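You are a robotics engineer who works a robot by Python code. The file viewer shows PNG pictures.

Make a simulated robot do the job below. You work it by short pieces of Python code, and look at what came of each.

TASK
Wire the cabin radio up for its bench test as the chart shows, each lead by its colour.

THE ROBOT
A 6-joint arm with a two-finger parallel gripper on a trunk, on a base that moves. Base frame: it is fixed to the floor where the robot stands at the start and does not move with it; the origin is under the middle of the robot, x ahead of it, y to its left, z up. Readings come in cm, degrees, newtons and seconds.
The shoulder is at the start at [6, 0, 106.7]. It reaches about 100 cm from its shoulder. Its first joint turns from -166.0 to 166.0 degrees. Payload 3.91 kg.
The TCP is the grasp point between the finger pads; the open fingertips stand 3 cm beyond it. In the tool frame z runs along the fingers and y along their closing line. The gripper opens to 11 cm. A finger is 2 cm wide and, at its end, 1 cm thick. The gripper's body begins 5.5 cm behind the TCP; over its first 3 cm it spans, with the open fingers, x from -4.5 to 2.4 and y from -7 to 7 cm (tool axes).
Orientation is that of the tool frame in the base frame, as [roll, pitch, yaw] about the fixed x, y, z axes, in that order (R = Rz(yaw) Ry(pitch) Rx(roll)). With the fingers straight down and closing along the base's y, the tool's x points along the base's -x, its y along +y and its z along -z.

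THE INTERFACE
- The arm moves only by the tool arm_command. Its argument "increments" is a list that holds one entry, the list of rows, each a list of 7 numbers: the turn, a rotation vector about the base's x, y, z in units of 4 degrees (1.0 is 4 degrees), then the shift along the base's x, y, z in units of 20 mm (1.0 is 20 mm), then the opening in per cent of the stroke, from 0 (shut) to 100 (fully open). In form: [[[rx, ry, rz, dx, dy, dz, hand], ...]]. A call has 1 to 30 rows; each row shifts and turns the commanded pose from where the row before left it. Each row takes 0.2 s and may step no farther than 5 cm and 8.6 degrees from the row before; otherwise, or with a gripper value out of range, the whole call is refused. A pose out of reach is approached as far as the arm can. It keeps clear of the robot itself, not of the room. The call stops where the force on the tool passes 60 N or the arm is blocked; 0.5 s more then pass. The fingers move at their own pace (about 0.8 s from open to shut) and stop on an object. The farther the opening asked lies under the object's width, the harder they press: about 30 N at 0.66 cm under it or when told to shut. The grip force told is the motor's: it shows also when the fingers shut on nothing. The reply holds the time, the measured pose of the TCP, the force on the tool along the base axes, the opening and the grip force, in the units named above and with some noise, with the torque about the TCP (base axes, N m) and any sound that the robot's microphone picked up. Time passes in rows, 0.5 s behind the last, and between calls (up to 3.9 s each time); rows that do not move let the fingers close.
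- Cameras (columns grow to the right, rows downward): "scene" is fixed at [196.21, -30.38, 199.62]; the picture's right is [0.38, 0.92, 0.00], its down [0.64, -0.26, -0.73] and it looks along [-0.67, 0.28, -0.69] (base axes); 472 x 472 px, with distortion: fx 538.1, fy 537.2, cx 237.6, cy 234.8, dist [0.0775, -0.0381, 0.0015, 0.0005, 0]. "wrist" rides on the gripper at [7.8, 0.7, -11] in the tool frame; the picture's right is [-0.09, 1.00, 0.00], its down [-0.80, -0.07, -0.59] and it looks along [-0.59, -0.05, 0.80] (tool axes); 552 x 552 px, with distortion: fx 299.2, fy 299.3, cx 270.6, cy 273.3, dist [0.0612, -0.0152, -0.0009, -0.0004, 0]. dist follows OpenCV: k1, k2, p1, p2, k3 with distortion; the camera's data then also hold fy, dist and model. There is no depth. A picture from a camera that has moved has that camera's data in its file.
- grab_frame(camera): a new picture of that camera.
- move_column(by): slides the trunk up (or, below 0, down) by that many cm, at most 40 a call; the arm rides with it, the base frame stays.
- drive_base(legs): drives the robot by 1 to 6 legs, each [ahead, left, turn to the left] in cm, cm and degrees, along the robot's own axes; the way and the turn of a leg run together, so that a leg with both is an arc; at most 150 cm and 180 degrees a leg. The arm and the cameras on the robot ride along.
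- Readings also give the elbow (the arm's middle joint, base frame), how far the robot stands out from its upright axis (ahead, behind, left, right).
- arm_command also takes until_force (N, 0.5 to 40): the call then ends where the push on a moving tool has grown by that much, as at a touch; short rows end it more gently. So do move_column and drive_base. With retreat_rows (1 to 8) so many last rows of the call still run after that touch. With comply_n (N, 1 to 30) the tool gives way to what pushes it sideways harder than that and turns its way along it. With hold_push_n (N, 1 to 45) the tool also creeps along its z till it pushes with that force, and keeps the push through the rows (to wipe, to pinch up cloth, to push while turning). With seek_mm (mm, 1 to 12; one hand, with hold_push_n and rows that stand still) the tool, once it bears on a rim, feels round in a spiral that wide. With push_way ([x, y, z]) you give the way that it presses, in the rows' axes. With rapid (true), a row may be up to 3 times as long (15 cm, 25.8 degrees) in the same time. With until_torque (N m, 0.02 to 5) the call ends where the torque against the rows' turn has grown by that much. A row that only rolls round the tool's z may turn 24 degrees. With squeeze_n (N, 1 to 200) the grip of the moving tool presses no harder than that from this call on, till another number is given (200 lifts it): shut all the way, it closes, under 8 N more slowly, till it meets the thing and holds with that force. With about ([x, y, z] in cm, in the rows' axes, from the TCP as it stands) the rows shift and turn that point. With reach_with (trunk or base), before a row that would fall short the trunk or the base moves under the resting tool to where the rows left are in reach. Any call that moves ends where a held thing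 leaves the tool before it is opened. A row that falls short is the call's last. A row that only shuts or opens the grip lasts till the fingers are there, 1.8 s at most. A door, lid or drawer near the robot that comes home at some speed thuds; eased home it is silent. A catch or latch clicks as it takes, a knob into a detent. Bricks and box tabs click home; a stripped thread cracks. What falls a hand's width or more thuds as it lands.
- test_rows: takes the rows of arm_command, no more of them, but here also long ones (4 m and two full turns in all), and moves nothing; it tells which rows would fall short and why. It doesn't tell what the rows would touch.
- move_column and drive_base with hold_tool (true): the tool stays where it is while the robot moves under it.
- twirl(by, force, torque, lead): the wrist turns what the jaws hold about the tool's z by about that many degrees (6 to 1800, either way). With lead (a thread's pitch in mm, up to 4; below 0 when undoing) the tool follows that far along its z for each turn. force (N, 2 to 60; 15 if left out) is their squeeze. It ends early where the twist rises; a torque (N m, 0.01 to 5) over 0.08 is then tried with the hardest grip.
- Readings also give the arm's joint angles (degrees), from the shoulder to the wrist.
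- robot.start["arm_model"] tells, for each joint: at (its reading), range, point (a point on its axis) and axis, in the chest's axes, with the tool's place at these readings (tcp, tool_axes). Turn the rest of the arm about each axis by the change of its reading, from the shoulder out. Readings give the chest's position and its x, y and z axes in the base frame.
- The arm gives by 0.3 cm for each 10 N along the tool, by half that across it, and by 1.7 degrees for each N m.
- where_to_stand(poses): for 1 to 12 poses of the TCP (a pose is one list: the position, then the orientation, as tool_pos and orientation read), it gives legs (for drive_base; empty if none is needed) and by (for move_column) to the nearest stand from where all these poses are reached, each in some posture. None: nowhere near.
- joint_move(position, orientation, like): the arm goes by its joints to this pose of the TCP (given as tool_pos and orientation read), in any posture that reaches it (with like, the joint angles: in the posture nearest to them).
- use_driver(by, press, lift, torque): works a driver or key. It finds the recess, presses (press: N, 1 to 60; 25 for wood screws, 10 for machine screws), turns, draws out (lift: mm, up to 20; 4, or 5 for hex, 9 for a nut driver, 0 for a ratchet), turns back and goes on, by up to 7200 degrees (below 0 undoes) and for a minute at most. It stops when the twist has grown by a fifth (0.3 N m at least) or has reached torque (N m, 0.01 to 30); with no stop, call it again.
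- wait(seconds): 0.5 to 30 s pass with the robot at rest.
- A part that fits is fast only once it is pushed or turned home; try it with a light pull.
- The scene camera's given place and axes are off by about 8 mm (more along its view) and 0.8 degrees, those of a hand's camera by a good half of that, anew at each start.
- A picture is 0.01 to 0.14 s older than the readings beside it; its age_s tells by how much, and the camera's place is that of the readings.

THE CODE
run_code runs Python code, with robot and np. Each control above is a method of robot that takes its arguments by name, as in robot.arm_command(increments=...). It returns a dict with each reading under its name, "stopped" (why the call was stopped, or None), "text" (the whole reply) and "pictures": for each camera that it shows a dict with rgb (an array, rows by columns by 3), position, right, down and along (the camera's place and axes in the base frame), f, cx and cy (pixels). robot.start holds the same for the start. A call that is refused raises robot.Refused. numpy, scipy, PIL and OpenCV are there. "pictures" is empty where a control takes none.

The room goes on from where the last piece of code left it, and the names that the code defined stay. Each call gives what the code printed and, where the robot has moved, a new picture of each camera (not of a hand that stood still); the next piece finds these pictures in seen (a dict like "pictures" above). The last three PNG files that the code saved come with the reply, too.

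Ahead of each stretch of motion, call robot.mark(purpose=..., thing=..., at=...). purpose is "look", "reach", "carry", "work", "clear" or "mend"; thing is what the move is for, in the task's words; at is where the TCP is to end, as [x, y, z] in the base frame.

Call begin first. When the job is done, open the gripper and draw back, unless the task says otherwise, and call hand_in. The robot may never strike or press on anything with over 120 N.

Request:
begin()

```text
The code runs in /workdir/runs/start0.
clock: 0.0
tool_pos: [43.58, -24.42, 124.6]
orientation: [-180.0, 0.1, -180.0]
contact_force: [-0.1, -0.5, 0.0]
ft_torque: [-0.01, -0.02, 0.0]
finger_gap: 11.04
grip_force: 0.2
joint angles: [24.7, 17.5, 0.0, 70.9, 0.0, 91.5, -24.7]
elbow: [13.29, -3.38, 149.12]
trunk travel left (down, up): [-48.2, 5.8]
robot x, y, heading: [-0.31, -0.07, -0.0]
stands out: [50.5, 28.0, 28.0, 31.5]
chest position: [0.12, -0.07, 106.82]
chest axes: [[1.0, 0.0, -0.0006], [0.0, 1.0, 0.0006], [0.0006, -0.0006, 1.0]]
at 0 s; pictures: scene, wrist
```

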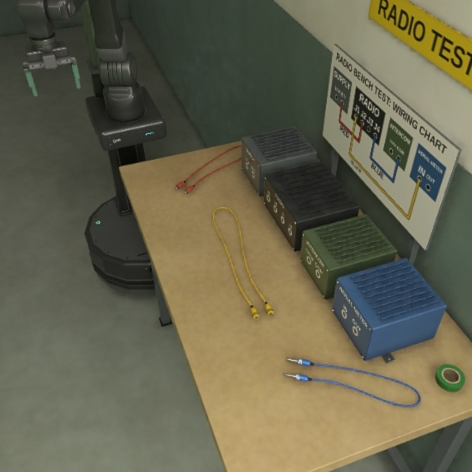

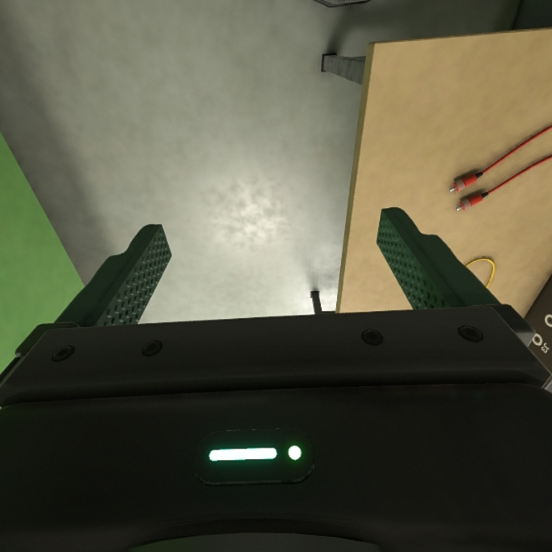

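```python
import cv2, json
from PIL import Image
s=robot.start
for k,v in s.items():
    if k not in('pictures','text'): print(k,v)
for n,p in s['pictures'].items():
    print(n,{k:v for k,v in p.items() if k!='rgb'})
def crop(p,box,sc,name):
    im=Image.fromarray(p['rgb'] if isinstance(p,dict) else p).crop(box)
    im=im.resize((int(im.width*sc),int(im.height*sc)),Image.BICUBIC); im.save(name)
fr=[robot.grab_frame(camera='scene') for i in range(12)]
print(fr[0].keys())
```

```text
stopped None
clock 0.0
tool_pos [43.58, -24.42, 124.6]
orientation [-180.0, 0.1, -180.0]
contact_force [-0.1, -0.5, 0.0]
ft_torque [-0.01, -0.02, 0.0]
finger_gap 11.04
grip_force 0.2
joint angles [24.7, 17.5, 0.0, 70.9, 0.0, 91.5, -24.7]
elbow [13.29, -3.38, 149.12]
trunk travel left (down, up) [-48.2, 5.8]
robot x, y, heading [-0.31, -0.07, -0.0]
stands out [50.5, 28.0, 28.0, 31.5]
chest position [0.12, -0.07, 106.82]
chest axes [[1.0, 0.0, -0.0006], [0.0, 1.0, 0.0006], [0.0006, -0.0006, 1.0]]
arm_model {'at': [24.67, 17.54, 0.0, 70.91, 0.0, 91.54, -24.66], 'range': [[-164.0, 164.0], [-84.0, 118.0], [0.0, 0.0], [2.0, 152.0], [-164.0, 164.0], [-115.0, 115.0], [-172.0, 172.0]], 'point': [[5.95, 0.05, -17.98], [5.94, 0.06, 0.02], [9.46, -1.55, 12.32], [13.36, -3.33, 42.53], [23.95, -8.2, 37.85], [43.46, -24.33, 38.53], [43.47, -24.33, 31.53]], 'axis': [[0.0006, -0.0006, -1.0], [0.4174, 0.9087, -0.0003], [0.0, 0.0, 0.0], [0.4174, 0.9087, -0.0003], [0.9084, -0.4172, 0.0278], [0.4174, 0.9087, -0.0003], [0.0007, -0.0007, -1.0]], 'slides': [False, False, False, False, False, False, False], 'tcp': [43.48, -24.34, 18.03], 'tool_axes': [[-1.0, 0.0002, -0.0007], [0.0002, 1.0, -0.0007], [0.0007, -0.0007, -1.0]]}
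scene {'position': array([196.21, -30.38, 199.62]), 'right': array([0.3824, 0.924 , 0.    ]), 'down': array([ 0.6361, -0.2632, -0.7253]), 'along': array([-0.6702,  0.2773, -0.6884]), 'f': 538.1, 'cx': 237.6, 'cy': 234.8, 'fy': 537.2, 'dist': array([ 0.0775, -0.0381,  0.0015,  0.0005,  0.    ]), 'model': 'radial', 'age_s': 0.039}
wrist {'position': array([ 35.78, -23.77, 135.55]), 'right': array([8.770e-02, 9.961e-01, 4.000e-04]), 'down': array([ 0.8012, -0.0708,  0.5942]), 'along': array([ 0.592 , -0.0519, -0.8043]), 'f': 299.2, 'cx': 270.6, 'cy': 273.3, 'fy': 299.3, 'dist': array([ 0.0612, -0.0152, -0.0009, -0.0004,  0.    ]), 'model': 'radial', 'age_s': 0.028}
dict_keys(['stopped', 'text', 'taken', 'pictures'])
at 0 s; pictures: none, as the robot has not moved
```

```python
def avg(cam,n=12):
    fr=[robot.grab_frame(camera=cam)['pictures'][cam] for i in range(n)]
    p=dict(fr[-1]); p['rgb']=np.clip(np.mean([f['rgb'].astype(float) for f in fr],0),0,255).round().astype(np.uint8)
    return p
S0=avg('scene',24); W0=avg('wrist',12)
crop(S0,(315,35,472,260),5,'a.png')
crop(S0,(225,115,465,375),4.5,'b.png')
crop(S0,(0,0,472,472),2.4,'c.png')
```

```text
at 0 s; pictures: a.png, b.png, c.png
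```

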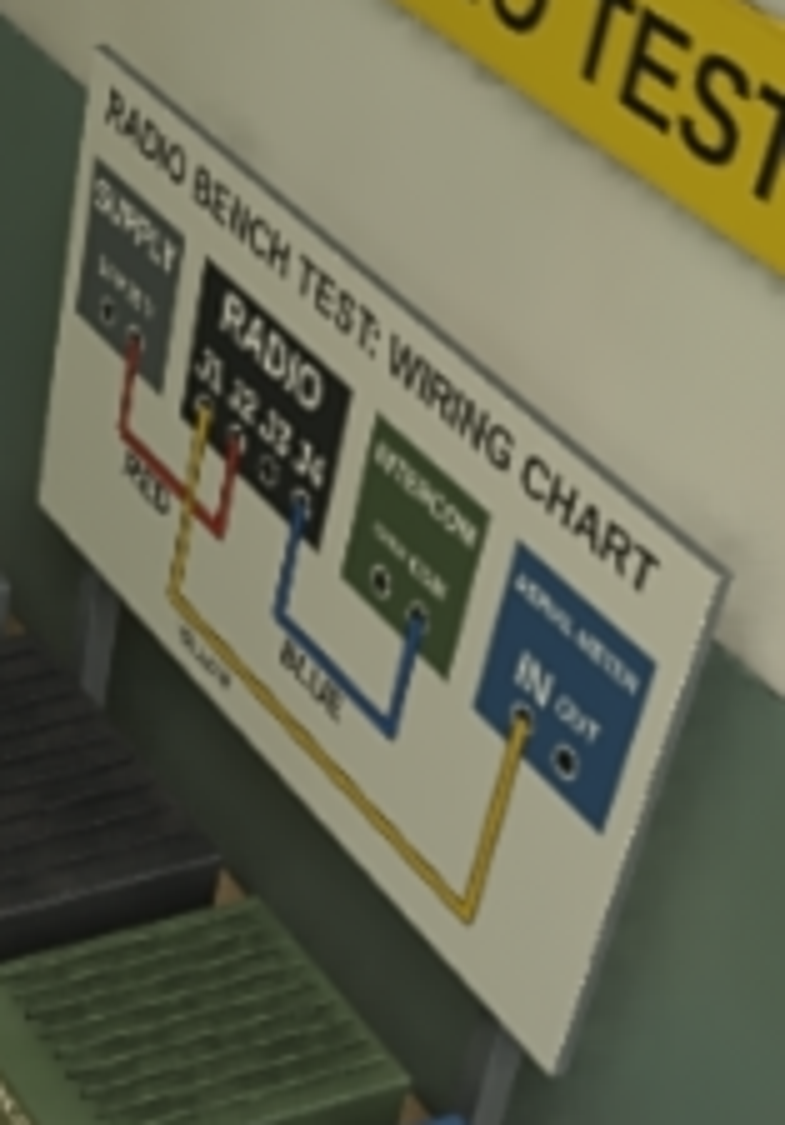

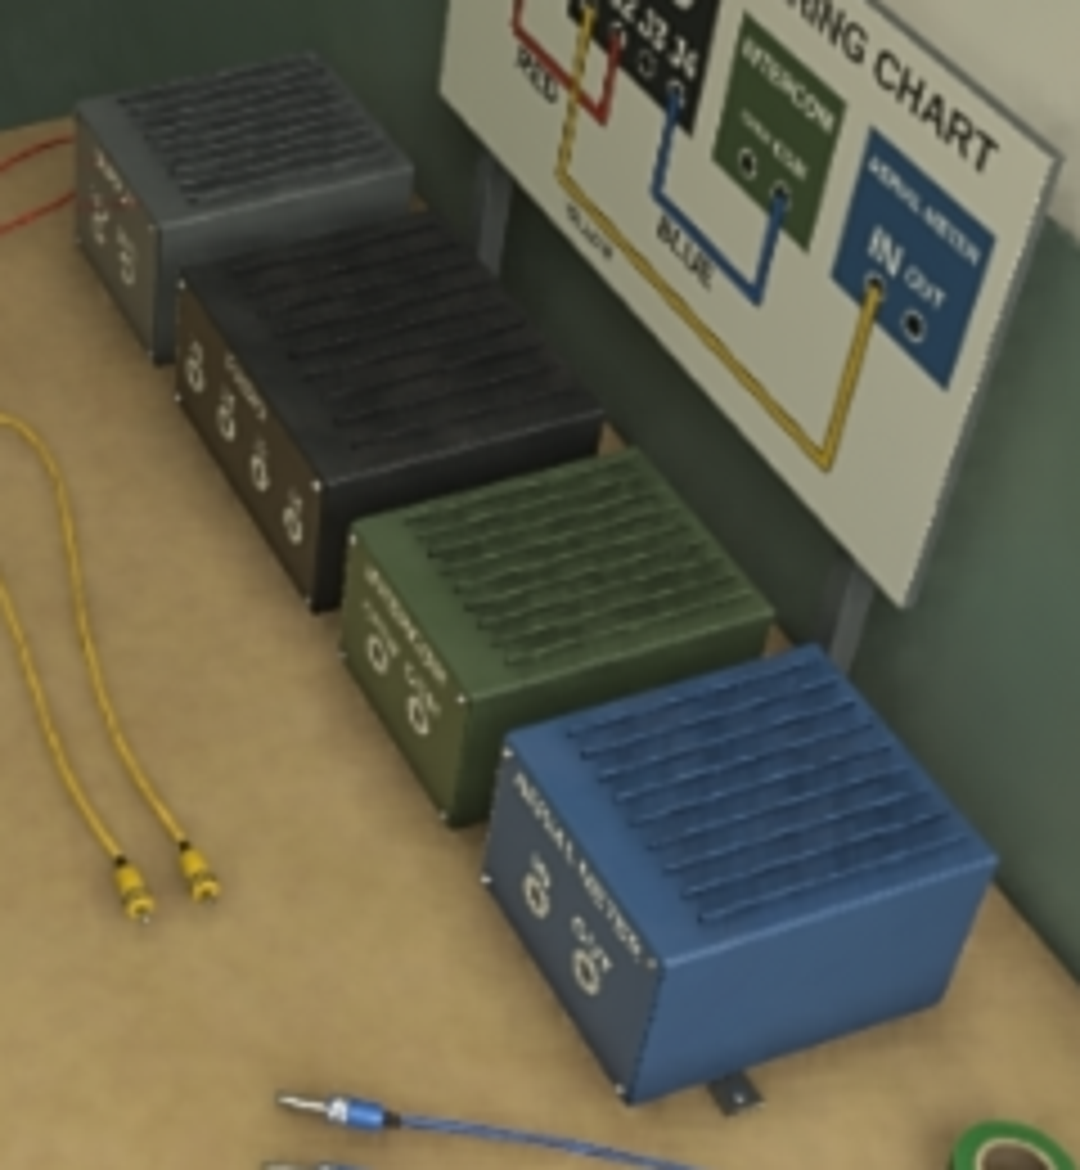

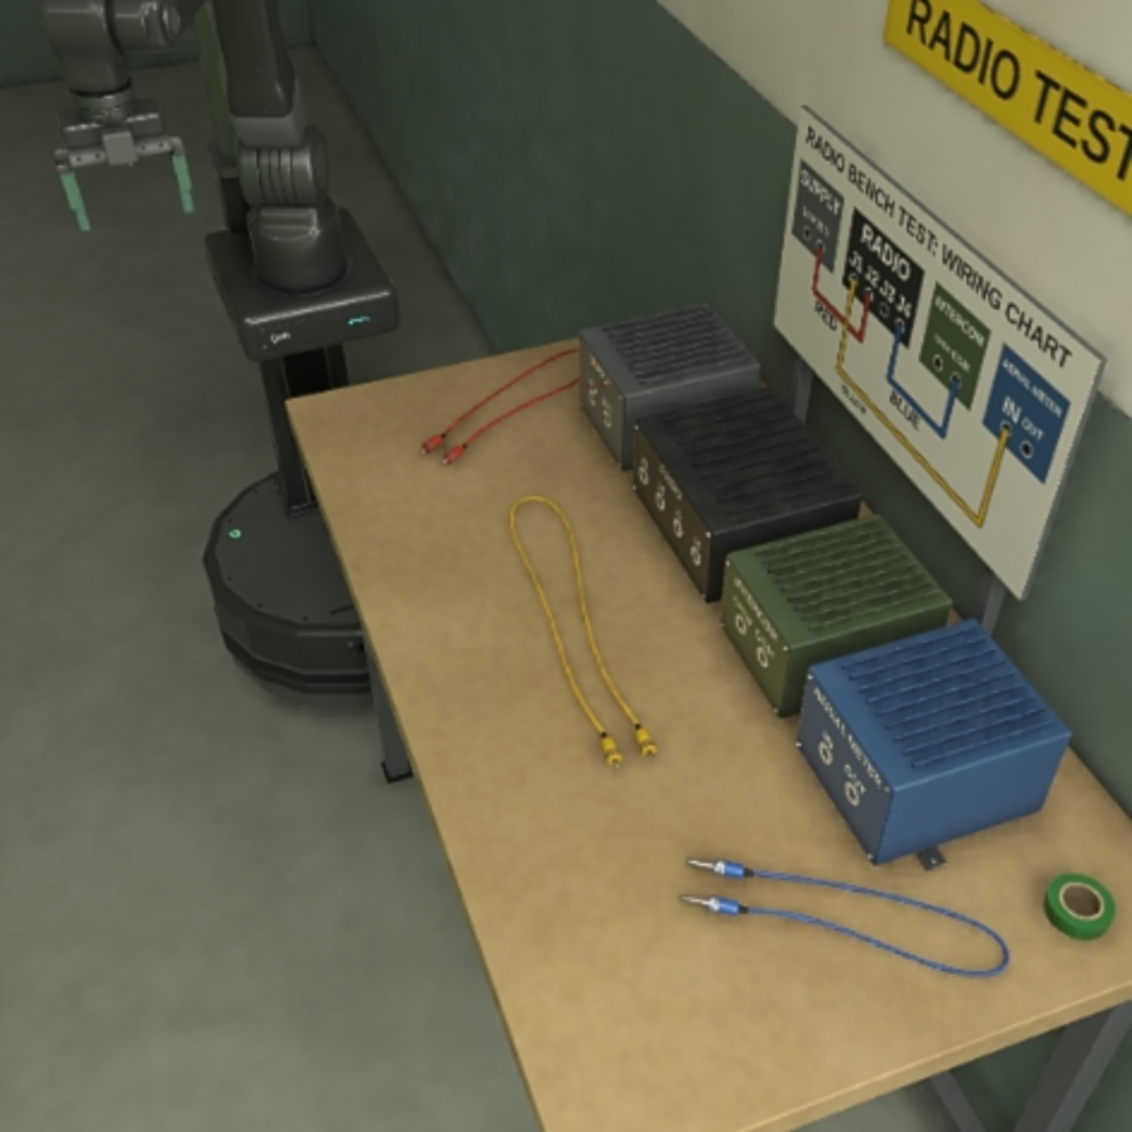

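```python
from scipy.spatial.transform import Rotation as Rot
from scipy.optimize import least_squares
def K(p): return np.array([[p['f'],0,p['cx']],[0,p.get('fy',p['f']),p['cy']],[0,0,1]])
def Rc(p): return np.array([p['right'],p['down'],p['along']]).T
def ray(p,uv):
    n=cv2.undistortPoints(np.array([[uv]],float),K(p),np.array(p['dist'],float))[0,0]
    d=Rc(p)@np.array([n[0],n[1],1]); return np.array(p['position'],float),d/np.linalg.norm(d)
def proj(p,X):
    X=np.atleast_2d(np.array(X,float)); Xc=(X-np.array(p['position']))@Rc(p)
    return cv2.projectPoints(Xc,np.zeros(3),np.zeros(3),K(p),np.array(p['dist'],float))[0].reshape(-1,2)
def onplane(p,uv,ax,val):
    o,d=ray(p,uv); return o+d*(val-o[ax])/d[ax]
def tri(*obs):
    A=np.zeros((3,3));b=np.zeros(3)
    for p,uv in obs:
        o,d=ray(p,uv);M=np.eye(3)-np.outer(d,d);A+=M;b+=M@o
    X=np.linalg.solve(A,b)
    return X,[np.round(proj(p,X)[0]-uv,1) for p,uv in obs]
np.set_printoptions(precision=2,suppress=True)
crop(W0,(352,0,552,400),3,'a.png')
crop(W0,(435,155,505,225),12,'b.png')
crop(S0,(110,140,250,230),8,'c.png')
```

```text
at 0 s; pictures: a.png, b.png, c.png
```

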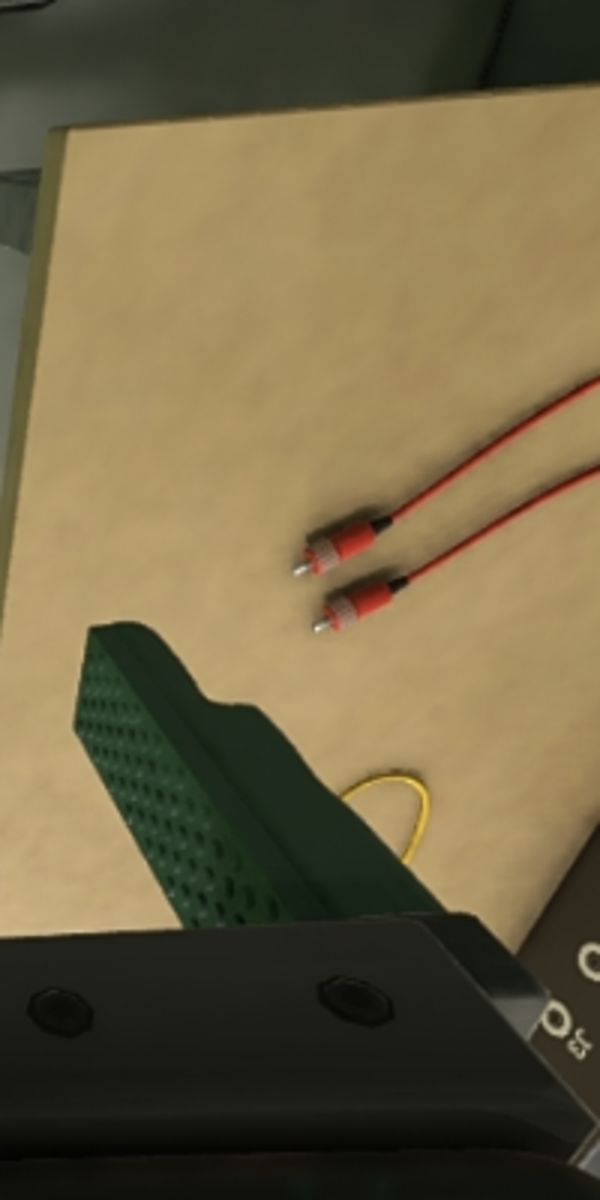

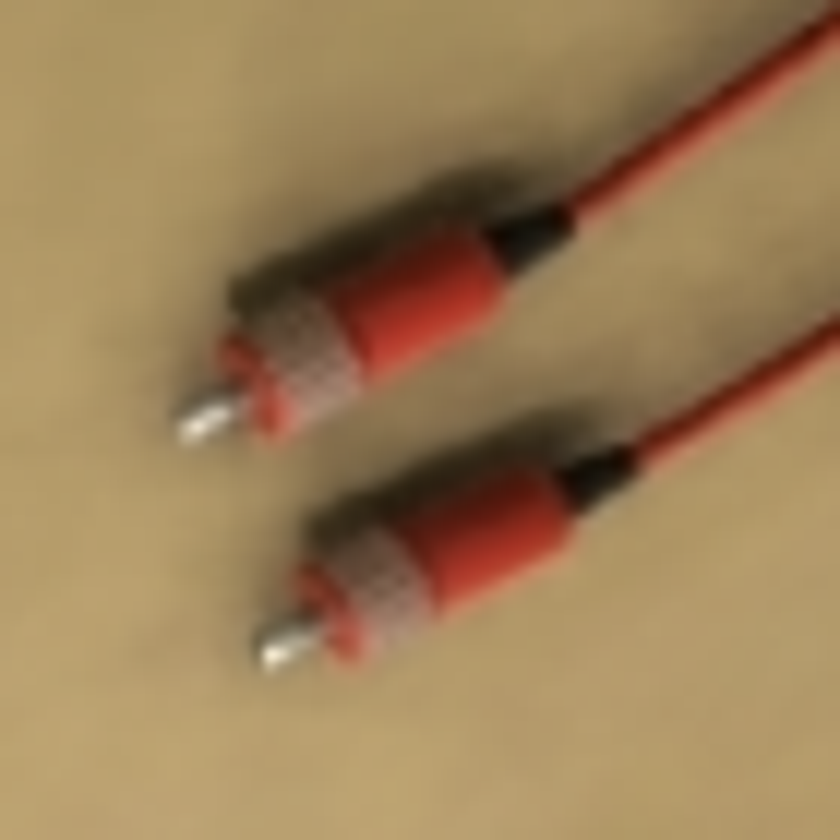

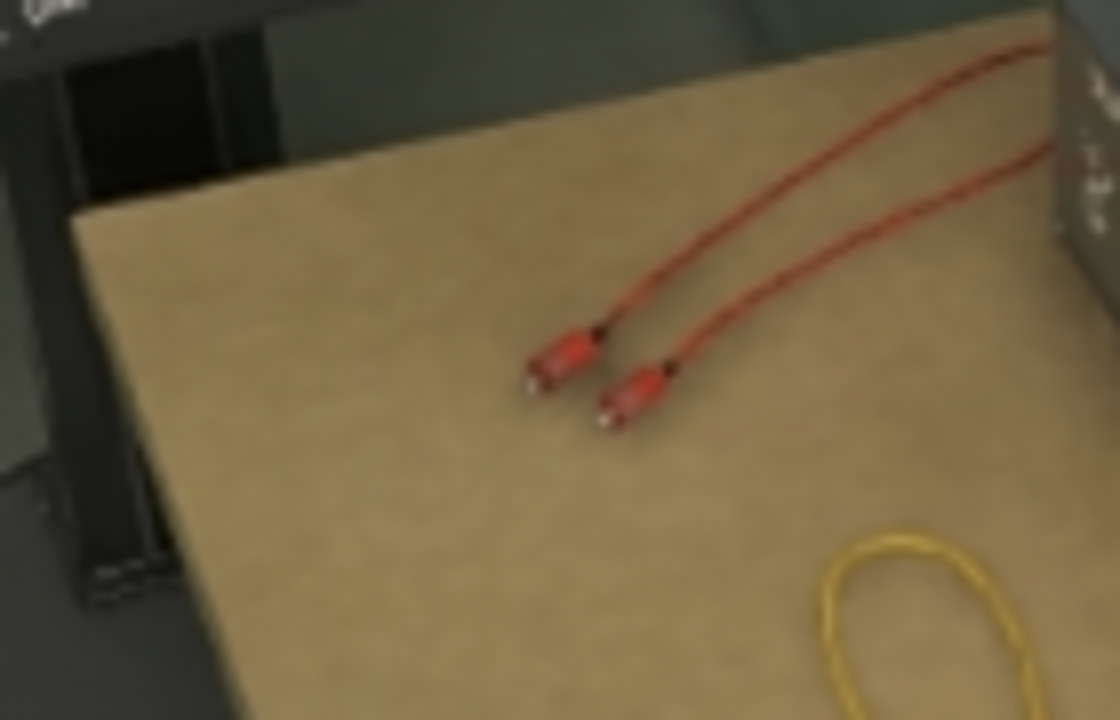

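```python
def uv(box,s,u,v): return (box[0]+u/s-.5,box[1]+v/s-.5)
a=lambda u,v:uv((352,0),3,u,v); b=lambda u,v:uv((435,155),12,u,v); c=lambda u,v:uv((110,140),8,u,v)
print('corner',tri((W0,a(68,128)),(S0,c(74,217))))
print('r1 boot',tri((W0,b(570,220)),(S0,c(603,328))))
print('r2 boot',tri((W0,b(635,460)),(S0,c(674,366))))
print('r1 tip',tri((W0,b(180,432)),(S0,c(530,388))))
print('r2 tip',tri((W0,b(260,660)),(S0,c(603,423))))
print('yl loop',tri((W0,a(395,775)),(S0,c(880,540))))
```

```text
corner (array([ 36.73, -10.11,  85.55]), [array([ 2. , -0.4]), array([-0.7,  0.3])])
r1 boot (array([54.91,  8.49, 86.85]), [array([ 2. , -0.1]), array([-0.6,  0.5])])
r2 boot (array([58.42, 10.47, 86.78]), [array([ 1.7, -0.1]), array([-0.5,  0.5])])
r1 tip (array([57.42,  4.4 , 86.69]), [array([ 2. , -0.1]), array([-0.7,  0.5])])
r2 tip (array([60.96,  6.41, 86.79]), [array([ 2.2, -0. ]), array([-0.8,  0.6])])
yl loop (array([71.95, 14.46, 86.43]), [array([2.1, 0.2]), array([-0.8,  0.7])])
at 0 s; pictures: none, as the robot has not moved
```

```python
ZT=85.7
cc=lambda u,v:uv((0,0),2.4,u,v); bb=lambda u,v:uv((225,115),4.5,u,v)
for n,p in dict(edge0=cc(287,400),edge1=cc(543,1130),far=cc(1131,985),far2=cc(780,1105),back=cc(1131,822),tape=cc(1080,915)).items(): print(n,onplane(S0,p,2,ZT))
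for n,p in dict(y1tip=cc(617,768),y1boot=cc(604,735),y2tip=cc(651,757),y2boot=cc(638,726),b1tip=cc(688,861),b1boot=cc(752,874),b2tip=cc(682,898),b2boot=cc(747,911),bloop=cc(1005,955),yloop=cc(530,497)).items(): print(n,onplane(S0,p,2,ZT+1))
for n,p in dict(supL=bb(78,250),supR=bb(157,365),radL=bb(177,403),radR=bb(315,612),intL=bb(342,660),intR=bb(450,828),metL=bb(485,885),metR=bb(627,1103),metBack=bb(940,1005)).items(): print(n,onplane(S0,p,2,ZT))
# top-down map
xs=np.arange(25,175,0.125); ys=np.arange(70,-25,-0.125)
XX,YY=np.meshgrid(xs,ys); P=np.stack([XX.ravel(),YY.ravel(),np.full(XX.size,ZT+.5)],1)
U=proj(S0,P).reshape(XX.shape+(2,)).astype(np.float32)
im=cv2.remap(S0['rgb'],U[...,0],U[...,1],cv2.INTER_CUBIC)
for x in range(30,175,10):
    cv2.line(im,(int((x-25)*8),0),(int((x-25)*8),8),(255,255,255));cv2.putText(im,str(x),(int((x-25)*8),22),0,.4,(255,255,255))
for y in range(-20,70,10):
    cv2.line(im,(0,int((70-y)*8)),(8,int((70-y)*8)),(255,255,255));cv2.putText(im,str(y),(10,int((70-y)*8)),0,.4,(255,255,255))
Image.fromarray(im).save('a.png')
crop(S0,(235,290,335,395),10,'b.png')
```

```text
edge0 [36.61 -9.71 85.7 ]
edge1 [150.29 -14.06  85.7 ]
far [158.45  42.15  85.7 ]
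far2 [156.19   6.03  85.7 ]
back [143.75  54.6   85.7 ]
tape [150.71  42.58  85.7 ]
y1tip [117.87   7.39  86.7 ]
y1boot [113.14   7.91  86.7 ]
y2tip [117.92  11.44  86.7 ]
y2boot [113.42  11.95  86.7 ]
b1tip [131.36   9.29  86.7 ]
b1boot [135.16  14.58  86.7 ]
b2tip [134.97   6.84  86.7 ]
b2boot [138.69  12.12  86.7 ]
bloop [151.98  32.59  86.7 ]
yloop [71.9  15.02 86.7 ]
supL [55.23 29.56 85.7 ]
supR [70.53 29.47 85.7 ]
radL [75.06 29.04 85.7 ]
radR [98.07 28.58 85.7 ]
intL [102.67  28.2   85.7 ]
intR [117.69  27.74  85.7 ]
metL [122.29  27.5   85.7 ]
metR [138.29  27.1   85.7 ]
metBack [139.29  46.81  85.7 ]
at 0 s; pictures: a.png, b.png
```

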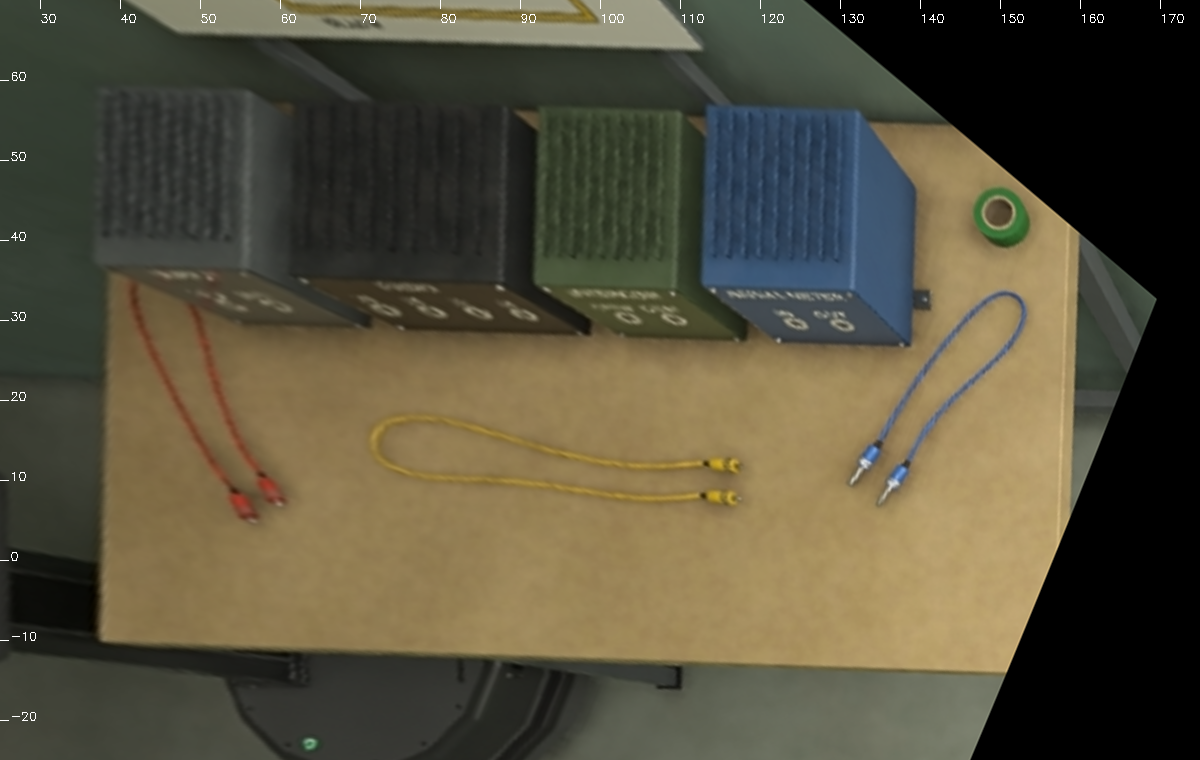

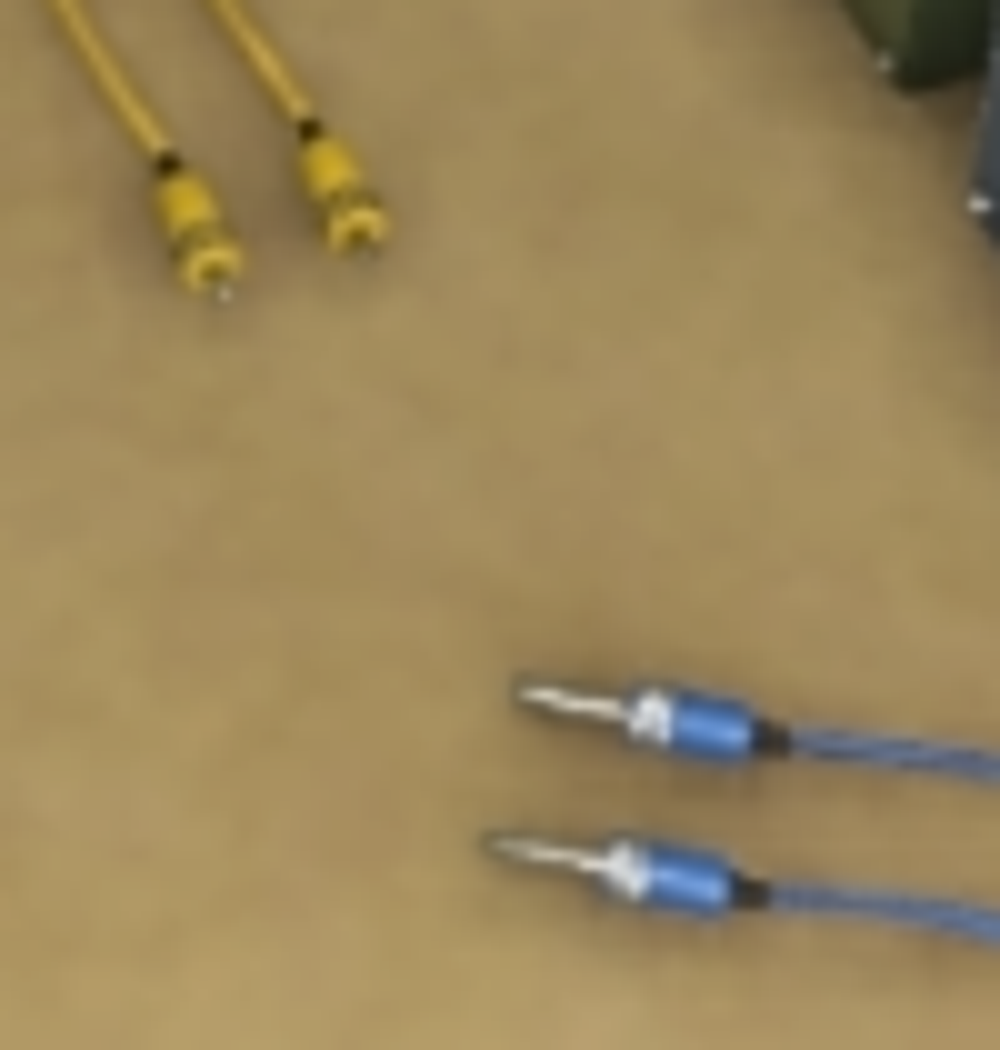

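```python
def rect(p,O,ex,ey,w,h,sc,interp=cv2.INTER_CUBIC):
    a_,b_=np.meshgrid(np.arange(0,w,1/sc),np.arange(0,h,1/sc))
    P=np.array(O,float)+a_[...,None]*np.array(ex,float)+b_[...,None]*np.array(ey,float)
    U=proj(p,P.reshape(-1,3)).reshape(a_.shape+(2,)).astype(np.float32)
    return cv2.remap(p['rgb'],U[...,0],U[...,1],interp)
im=rect(S0,[50,29.8,101],[1,-.03,0],[0,0,-1],95,18,14)
for x in range(55,145,5):
    cv2.line(im,(int((x-50)*14),0),(int((x-50)*14),8),(255,255,255));cv2.putText(im,str(x),(int((x-50)*14),22),0,.4,(255,255,255))
for z in range(85,100,5):
    cv2.line(im,(0,int((101-z)*14)),(8,int((101-z)*14)),(255,255,255));cv2.putText(im,str(z),(10,int((101-z)*14)),0,.4,(255,255,255))
Image.fromarray(im).save('a.png')
src=np.float32([uv((315,35),5,*q) for q in [(98,48),(722,577),(553,1075),(38,505)]])
H=cv2.getPerspectiveTransform(src,np.float32([[0,0],[1200,0],[1200,600],[0,600]]))
Image.fromarray(cv2.warpPerspective(S0['rgb'],H,(1200,600),flags=cv2.INTER_CUBIC)).save('b.png')
```

```text
at 0 s; pictures: a.png, b.png
```

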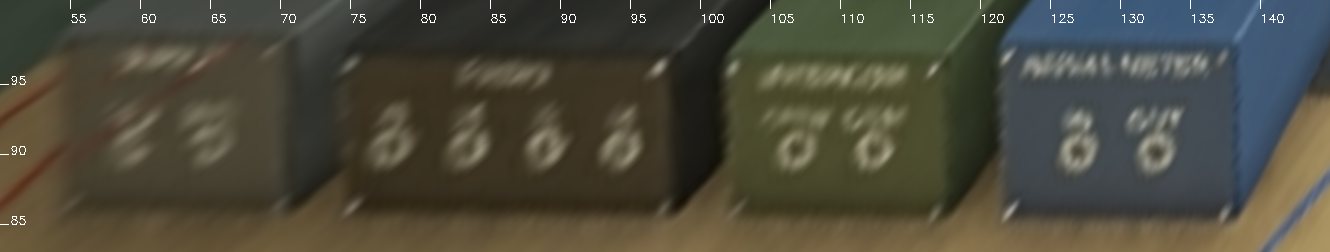

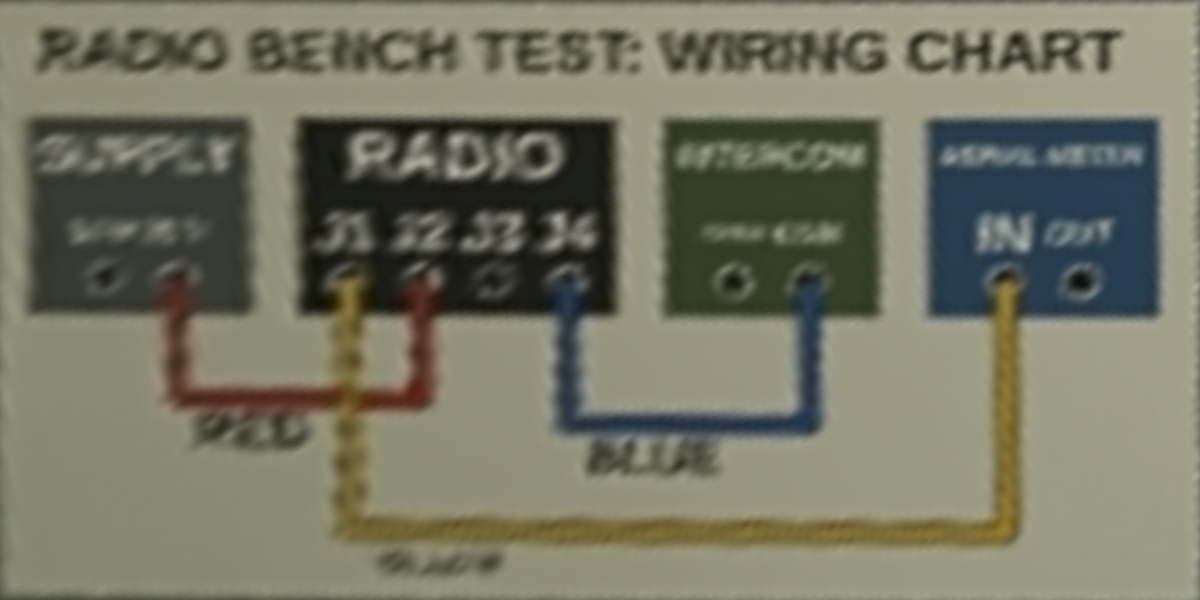

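```python
for q in [(0,131),(40,205),(85,285),(324,62),(315,292),(335,3)]: print(q,onplane(W0,q,2,0),onplane(W0,q,2,86))
for q in [(0,470),(0,250),(0,40),(220,470),(165,325),(130,20)]: print('S',q,onplane(S0,q,2,0))
g=lambda im,gm:(255*(im/255.)**gm).astype(np.uint8)
crop(g(W0['rgb'],.6),(0,0,552,400),2.2,'a.png')
crop(g(S0['rgb'],.6),(0,0,220,340),4,'b.png')
```

```text
(0, 131) [  55.05 -134.89    0.  ] [ 42.82 -64.39  86.  ]
(40, 205) [  86.47 -136.72    0.  ] [ 54.31 -65.06  86.  ]
(85, 285) [ 134.58 -138.18    0.  ] [ 71.89 -65.59  86.  ]
(324, 62) [42.19 -4.78  0.  ] [ 38.12 -16.83  86.  ]
(315, 292) [151.51  -7.64   0.  ] [ 78.09 -17.87  86.  ]
(335, 3) [27.08 -1.59  0.  ] [ 32.6  -15.66  86.  ]
S (0, 470) [ 83.49 -77.1    0.  ]
S (0, 250) [-34.65 -67.8    0.  ]
S (0, 40) [-297.08  -44.03    0.  ]
S (220, 470) [114.83  -3.68   0.  ]
S (165, 325) [44.52 -3.49  0.  ]
S (130, 20) [-299.34   68.38    0.  ]
at 0 s; pictures: a.png, b.png
```

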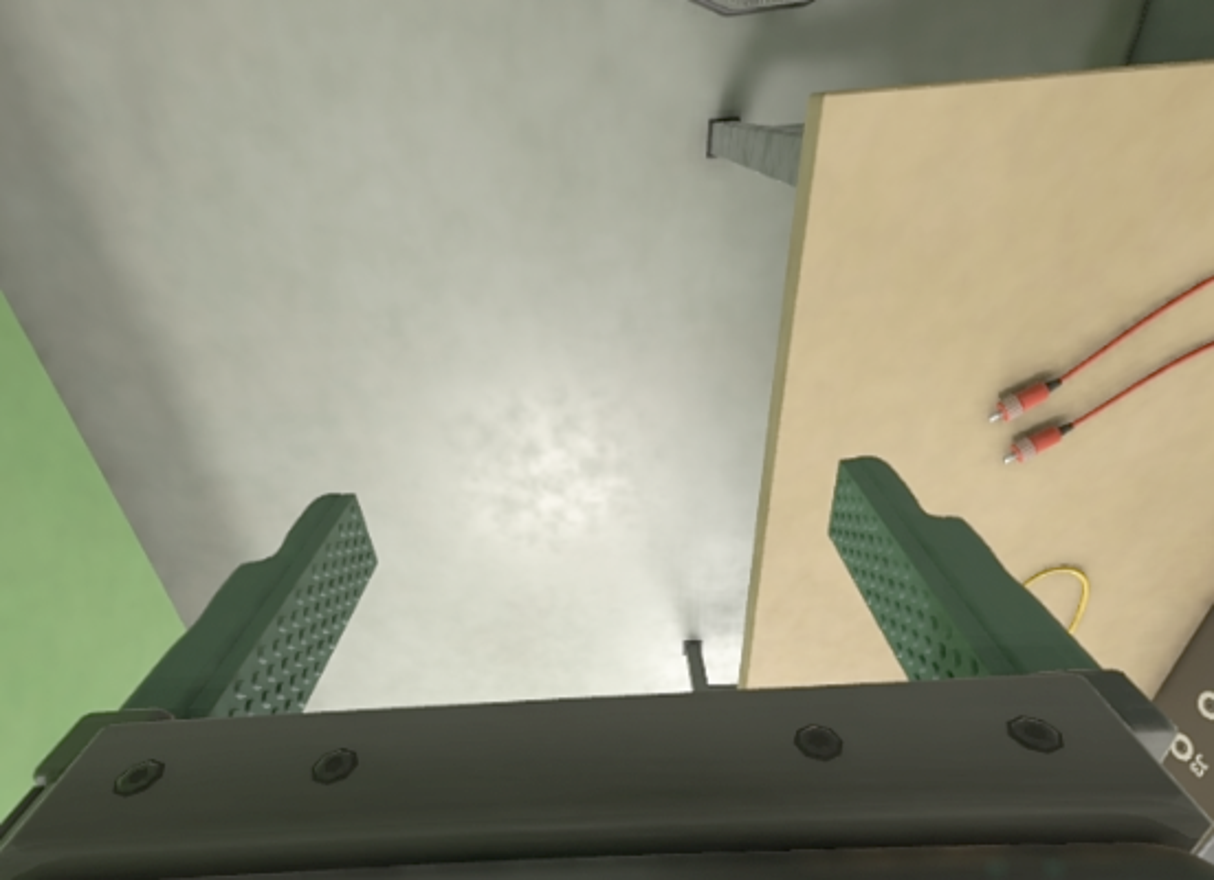

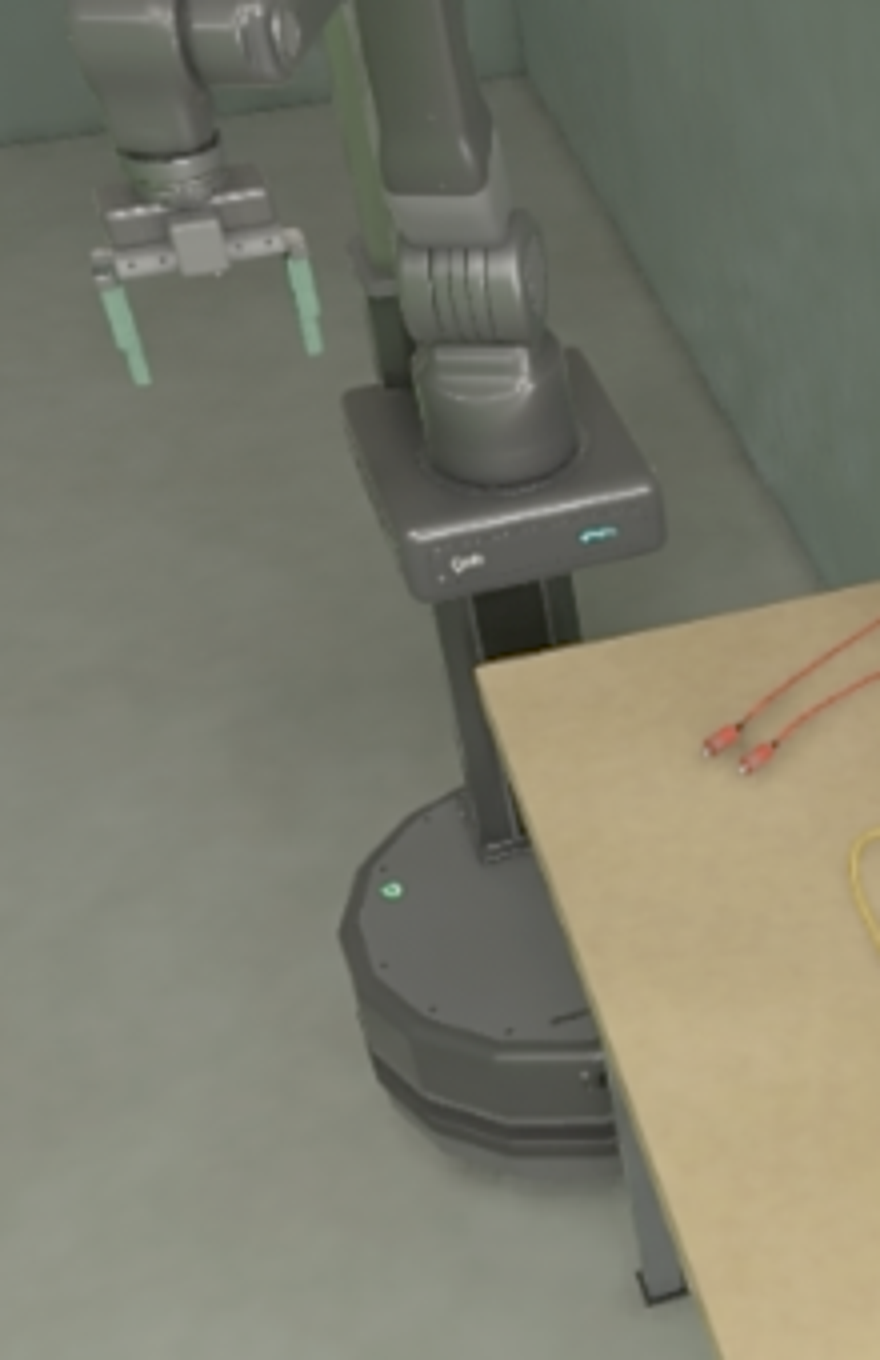

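```python
AM=s['arm_model']; JI=[0,1,3,4,5,6]
Q0=np.array(AM['at']); PT=np.array(AM['point']); AX=np.array(AM['axis']); RG=np.array(AM['range'])
AX[JI]/=np.linalg.norm(AX[JI],axis=1)[:,None]
T0=np.array(AM['tcp']); R0=Rot.from_matrix(np.array(AM['tool_axes']).T).as_matrix()
def rod(a,t):
    Kx=np.array([[0,-a[2],a[1]],[a[2],0,-a[0]],[-a[1],a[0],0]]);return np.eye(3)+np.sin(t)*Kx+(1-np.cos(t))*Kx@Kx
def fk(q6,full=False):
    R=np.eye(3);t=np.zeros(3);pts=[];axs=[]
    for k,j in enumerate(JI):
        pts.append(R@PT[j]+t);axs.append(R@AX[j])
        Rj=rod(AX[j],np.radians(q6[k]-Q0[j])); t=t+R@(PT[j]-Rj@PT[j]); R=R@Rj
    if full: return R@T0+t,R@R0,np.array(pts),np.array(axs)
    return R@T0+t,R@R0
def ik(p,R,q,stand):
    # stand = x,y,z of chest, heading
    Rb=rod([0,0,1],np.radians(stand[3])); pl=Rb.T@(np.array(p)-np.array(stand[:3])); Rl=Rb.T@R
    q=np.array(q,float)
    for it in range(60):
        pp,RR,pts,axs=fk(q,True)
        e=np.r_[pl-pp,20*Rot.from_matrix(Rl@RR.T).as_rotvec()]
        if np.linalg.norm(e)<.01: break
        J=np.r_[np.cross(axs,pp-pts).T,20*axs.T]
        dq=np.linalg.solve(J.T@J+.5*np.eye(6),J.T@e); m=np.abs(dq).max()
        if m>.3: dq*=.3/m
        q+=np.degrees(dq)
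    return q,np.linalg.norm(e)
def margin(q): return np.min(np.minimum(q-RG[JI,0],RG[JI,1]-q))
def ori(head,tilt,side=1):
    # plug points along heading; fingers lean by tilt toward it; side=1: camera behind the plug
    h=np.radians(head);t=np.radians(tilt);f=np.array([np.cos(h),np.sin(h),0]);up=np.array([0,0,1.])
    z=f*np.sin(t)-up*np.cos(t); x=(-f*np.cos(t)-up*np.sin(t))*side
    return np.array([x,np.cross(z,x),z]).T
def rpy(R): return Rot.from_matrix(R).as_euler('xyz',degrees=True)
def Rof(o): return Rot.from_euler('xyz',o,degrees=True).as_matrix()
q00=Q0[JI]
print(fk(q00), ori(0,0))
def follow(keys,q,stand,n=8):
    out=[]
    for (p0,h0,t0),(p1,h1,t1) in zip(keys[:-1],keys[1:]):
        for a_ in np.linspace(0,1,n+1)[1:]:
            q,e=ik(np.array(p0)*(1-a_)+np.array(p1)*a_,ori(h0*(1-a_)+h1*a_,t0*(1-a_)+t1*a_),q,stand)
            out.append(np.r_[q,e,margin(q)])
    return np.array(out)
TL=30
for stand in [(95,-48,106.8,88),(95,-42,106.8,88),(95,-45,95,88),(95,-45,112,88)]:
    print(stand)
    home=((95,10,100),88,TL)
    qh,e=ik(home[0],ori(88,TL),[0,20,70,0,60,0],stand);print(' home',qh,e)
    for n,k in dict(r1=((56,6,89),-58,TL),r1b=((56,6,89),302,TL),y=((115,8,89),-5,TL),b2=((137,10,89),235,TL),b2b=((137,10,89),-125,TL),sup=((65,26,93),88,TL),met=((127,24,93),88,TL)).items():
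        o=follow([home,k],qh,stand,12);print(' ',n,o[-1],'worst',o[:,6].max().round(2),o[:,7].min().round(1),'minJ6',np.abs(o[:,4]).min().round(1))
```

```text
(array([ 43.48, -24.34,  18.03]), array([[-1.,  0.,  0.],
       [ 0.,  1., -0.],
       [-0., -0., -1.]])) [[-1. -0.  0.]
 [-0.  1.  0.]
 [-0.  0. -1.]]
(95, -48, 106.8, 88)
 home [-10.96  32.31 104.81 -22.27  14.4   31.17] 0.002786180413620495
  r1 [-45.3   73.33  35.9    5.76 100.24 190.81   0.   -18.81] worst 0.01 -18.8 minJ6 16.9
  r1b [ -45.3    73.33   35.9     5.75  100.24 -169.19    0.      2.81] worst 0.01 2.8 minJ6 17.9
  y [  3.68  53.29  92.06 -45.66  44.3  125.43   0.    46.57] worst 0.01 42.2 minJ6 12.8
  b2 [  31.44   82.58   16.37    0.84  111.09 -178.36    0.     -6.36] worst 0.01 -6.4 minJ6 19.2
  b2b [ 31.45  82.58  16.37   0.85 111.09 181.64   0.    -9.64] worst 0.0 -9.6 minJ6 16.2
  sup [-34.82  61.98  60.09 -28.88  36.12  55.09   0.    56.02] worst 0.0 48.6 minJ6 14.6
  met [ 21.89  59.64  56.5   18.04  37.1  -33.74   0.    54.5 ] worst 0.0 50.2 minJ6 14.9
(95, -42, 106.8, 88)
 home [-10.75  27.02 117.19 -40.3    8.21  49.36] 0.007385603240921007
  r1 [-48.78  67.17  49.47   7.38  92.52 193.17   0.   -21.17] worst 0.01 -21.2 minJ6 13.6
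  r1b [ -48.78   67.17   49.47    7.38   92.52 -166.83    0.      5.17] worst 0.01 5.2 minJ6 13.3
  y [  5.21  49.2  103.77 -52.93  38.72 133.37   0.    38.63] worst 0.01 31.1 minJ6 6.6
  b2 [  34.08   73.92   35.87   -0.54  100.25 -181.04    0.     -9.04] worst 0.01 -9.0 minJ6 15.4
  b2b [ 34.08  73.92  35.87  -0.53 100.25 178.96   0.    -6.96] worst 0.01 -7.0 minJ6 11.8
  sup [-37.47  56.44  73.6  -36.63  30.56  66.22   0.    61.56] worst 0.01 35.7 minJ6 8.2
  met [ 24.45  54.22  67.49  22.6   32.64 -40.8    0.    63.78] worst 0.0 38.5 minJ6 8.9
(95, -45, 95, 88)
 home [-12.2   17.31  99.91 -10.86  33.85  19.68] 4.9149518953886936e-05
  r1 [-46.97  61.72  40.13   6.8  107.4  193.3    0.   -21.3 ] worst 0.01 -21.3 minJ6 35.4
  r1b [ -46.97   61.72   40.13    6.8   107.4  -166.71    0.      5.29] worst 0.01 5.3 minJ6 34.4
  y [  3.37  38.45  94.14 -38.14  53.97 114.37   0.    57.63] worst 0.0 47.0 minJ6 32.3
  b2 [  32.72   70.46   23.37    0.17  116.21 -179.69    0.     -7.69] worst 0.01 -7.7 minJ6 35.3
  b2b [ 32.72  70.46  23.37   0.17 116.22 180.31   0.    -8.31] worst 0.01 -8.3 minJ6 34.7
  sup [-36.51  50.35  61.53 -24.39  45.91  50.19   0.    59.53] worst 0.0 53.4 minJ6 33.4
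  met [ 22.96  48.05  58.59  15.63  46.49 -31.04   0.    56.59] worst 0.0 54.0 minJ6 33.3
(95, -45, 112, 88)
 home [   4.74   36.41  112.42 -147.93   -2.48  143.84] 0.4916183639454509
  r1 [-46.98  74.57  42.55   6.5   92.22 191.52   0.   -19.52] worst 0.01 -19.5 minJ6 10.3
  r1b [ -36.33   74.78   43.59 -178.8   -91.62    2.03    0.    -14.8 ] worst 0.01 -14.8 minJ6 5.8
  y [  5.05  57.48  98.11 -55.57  37.24 136.9    0.    35.1 ] worst 0.01 18.9 minJ6 1.8
  b2 [  42.7    81.91   25.95 -184.94 -101.79   -9.43    0.    -20.94] worst 0.01 -20.9 minJ6 7.6
  b2b [ 32.72  82.05  26.53   0.16 101.47 180.27   0.    -8.27] worst 0.01 -8.3 minJ6 8.7
  sup [-35.79  63.79  68.02 -37.85  28.38  66.36   0.    54.21] worst 0.04 9.7 minJ6 2.2
  met [  33.51   62.64   71.08 -140.8   -25.9   113.91    0.     23.2 ] worst 0.77 23.2 minJ6 2.0
at 0 s; pictures: none, as the robot has not moved
```

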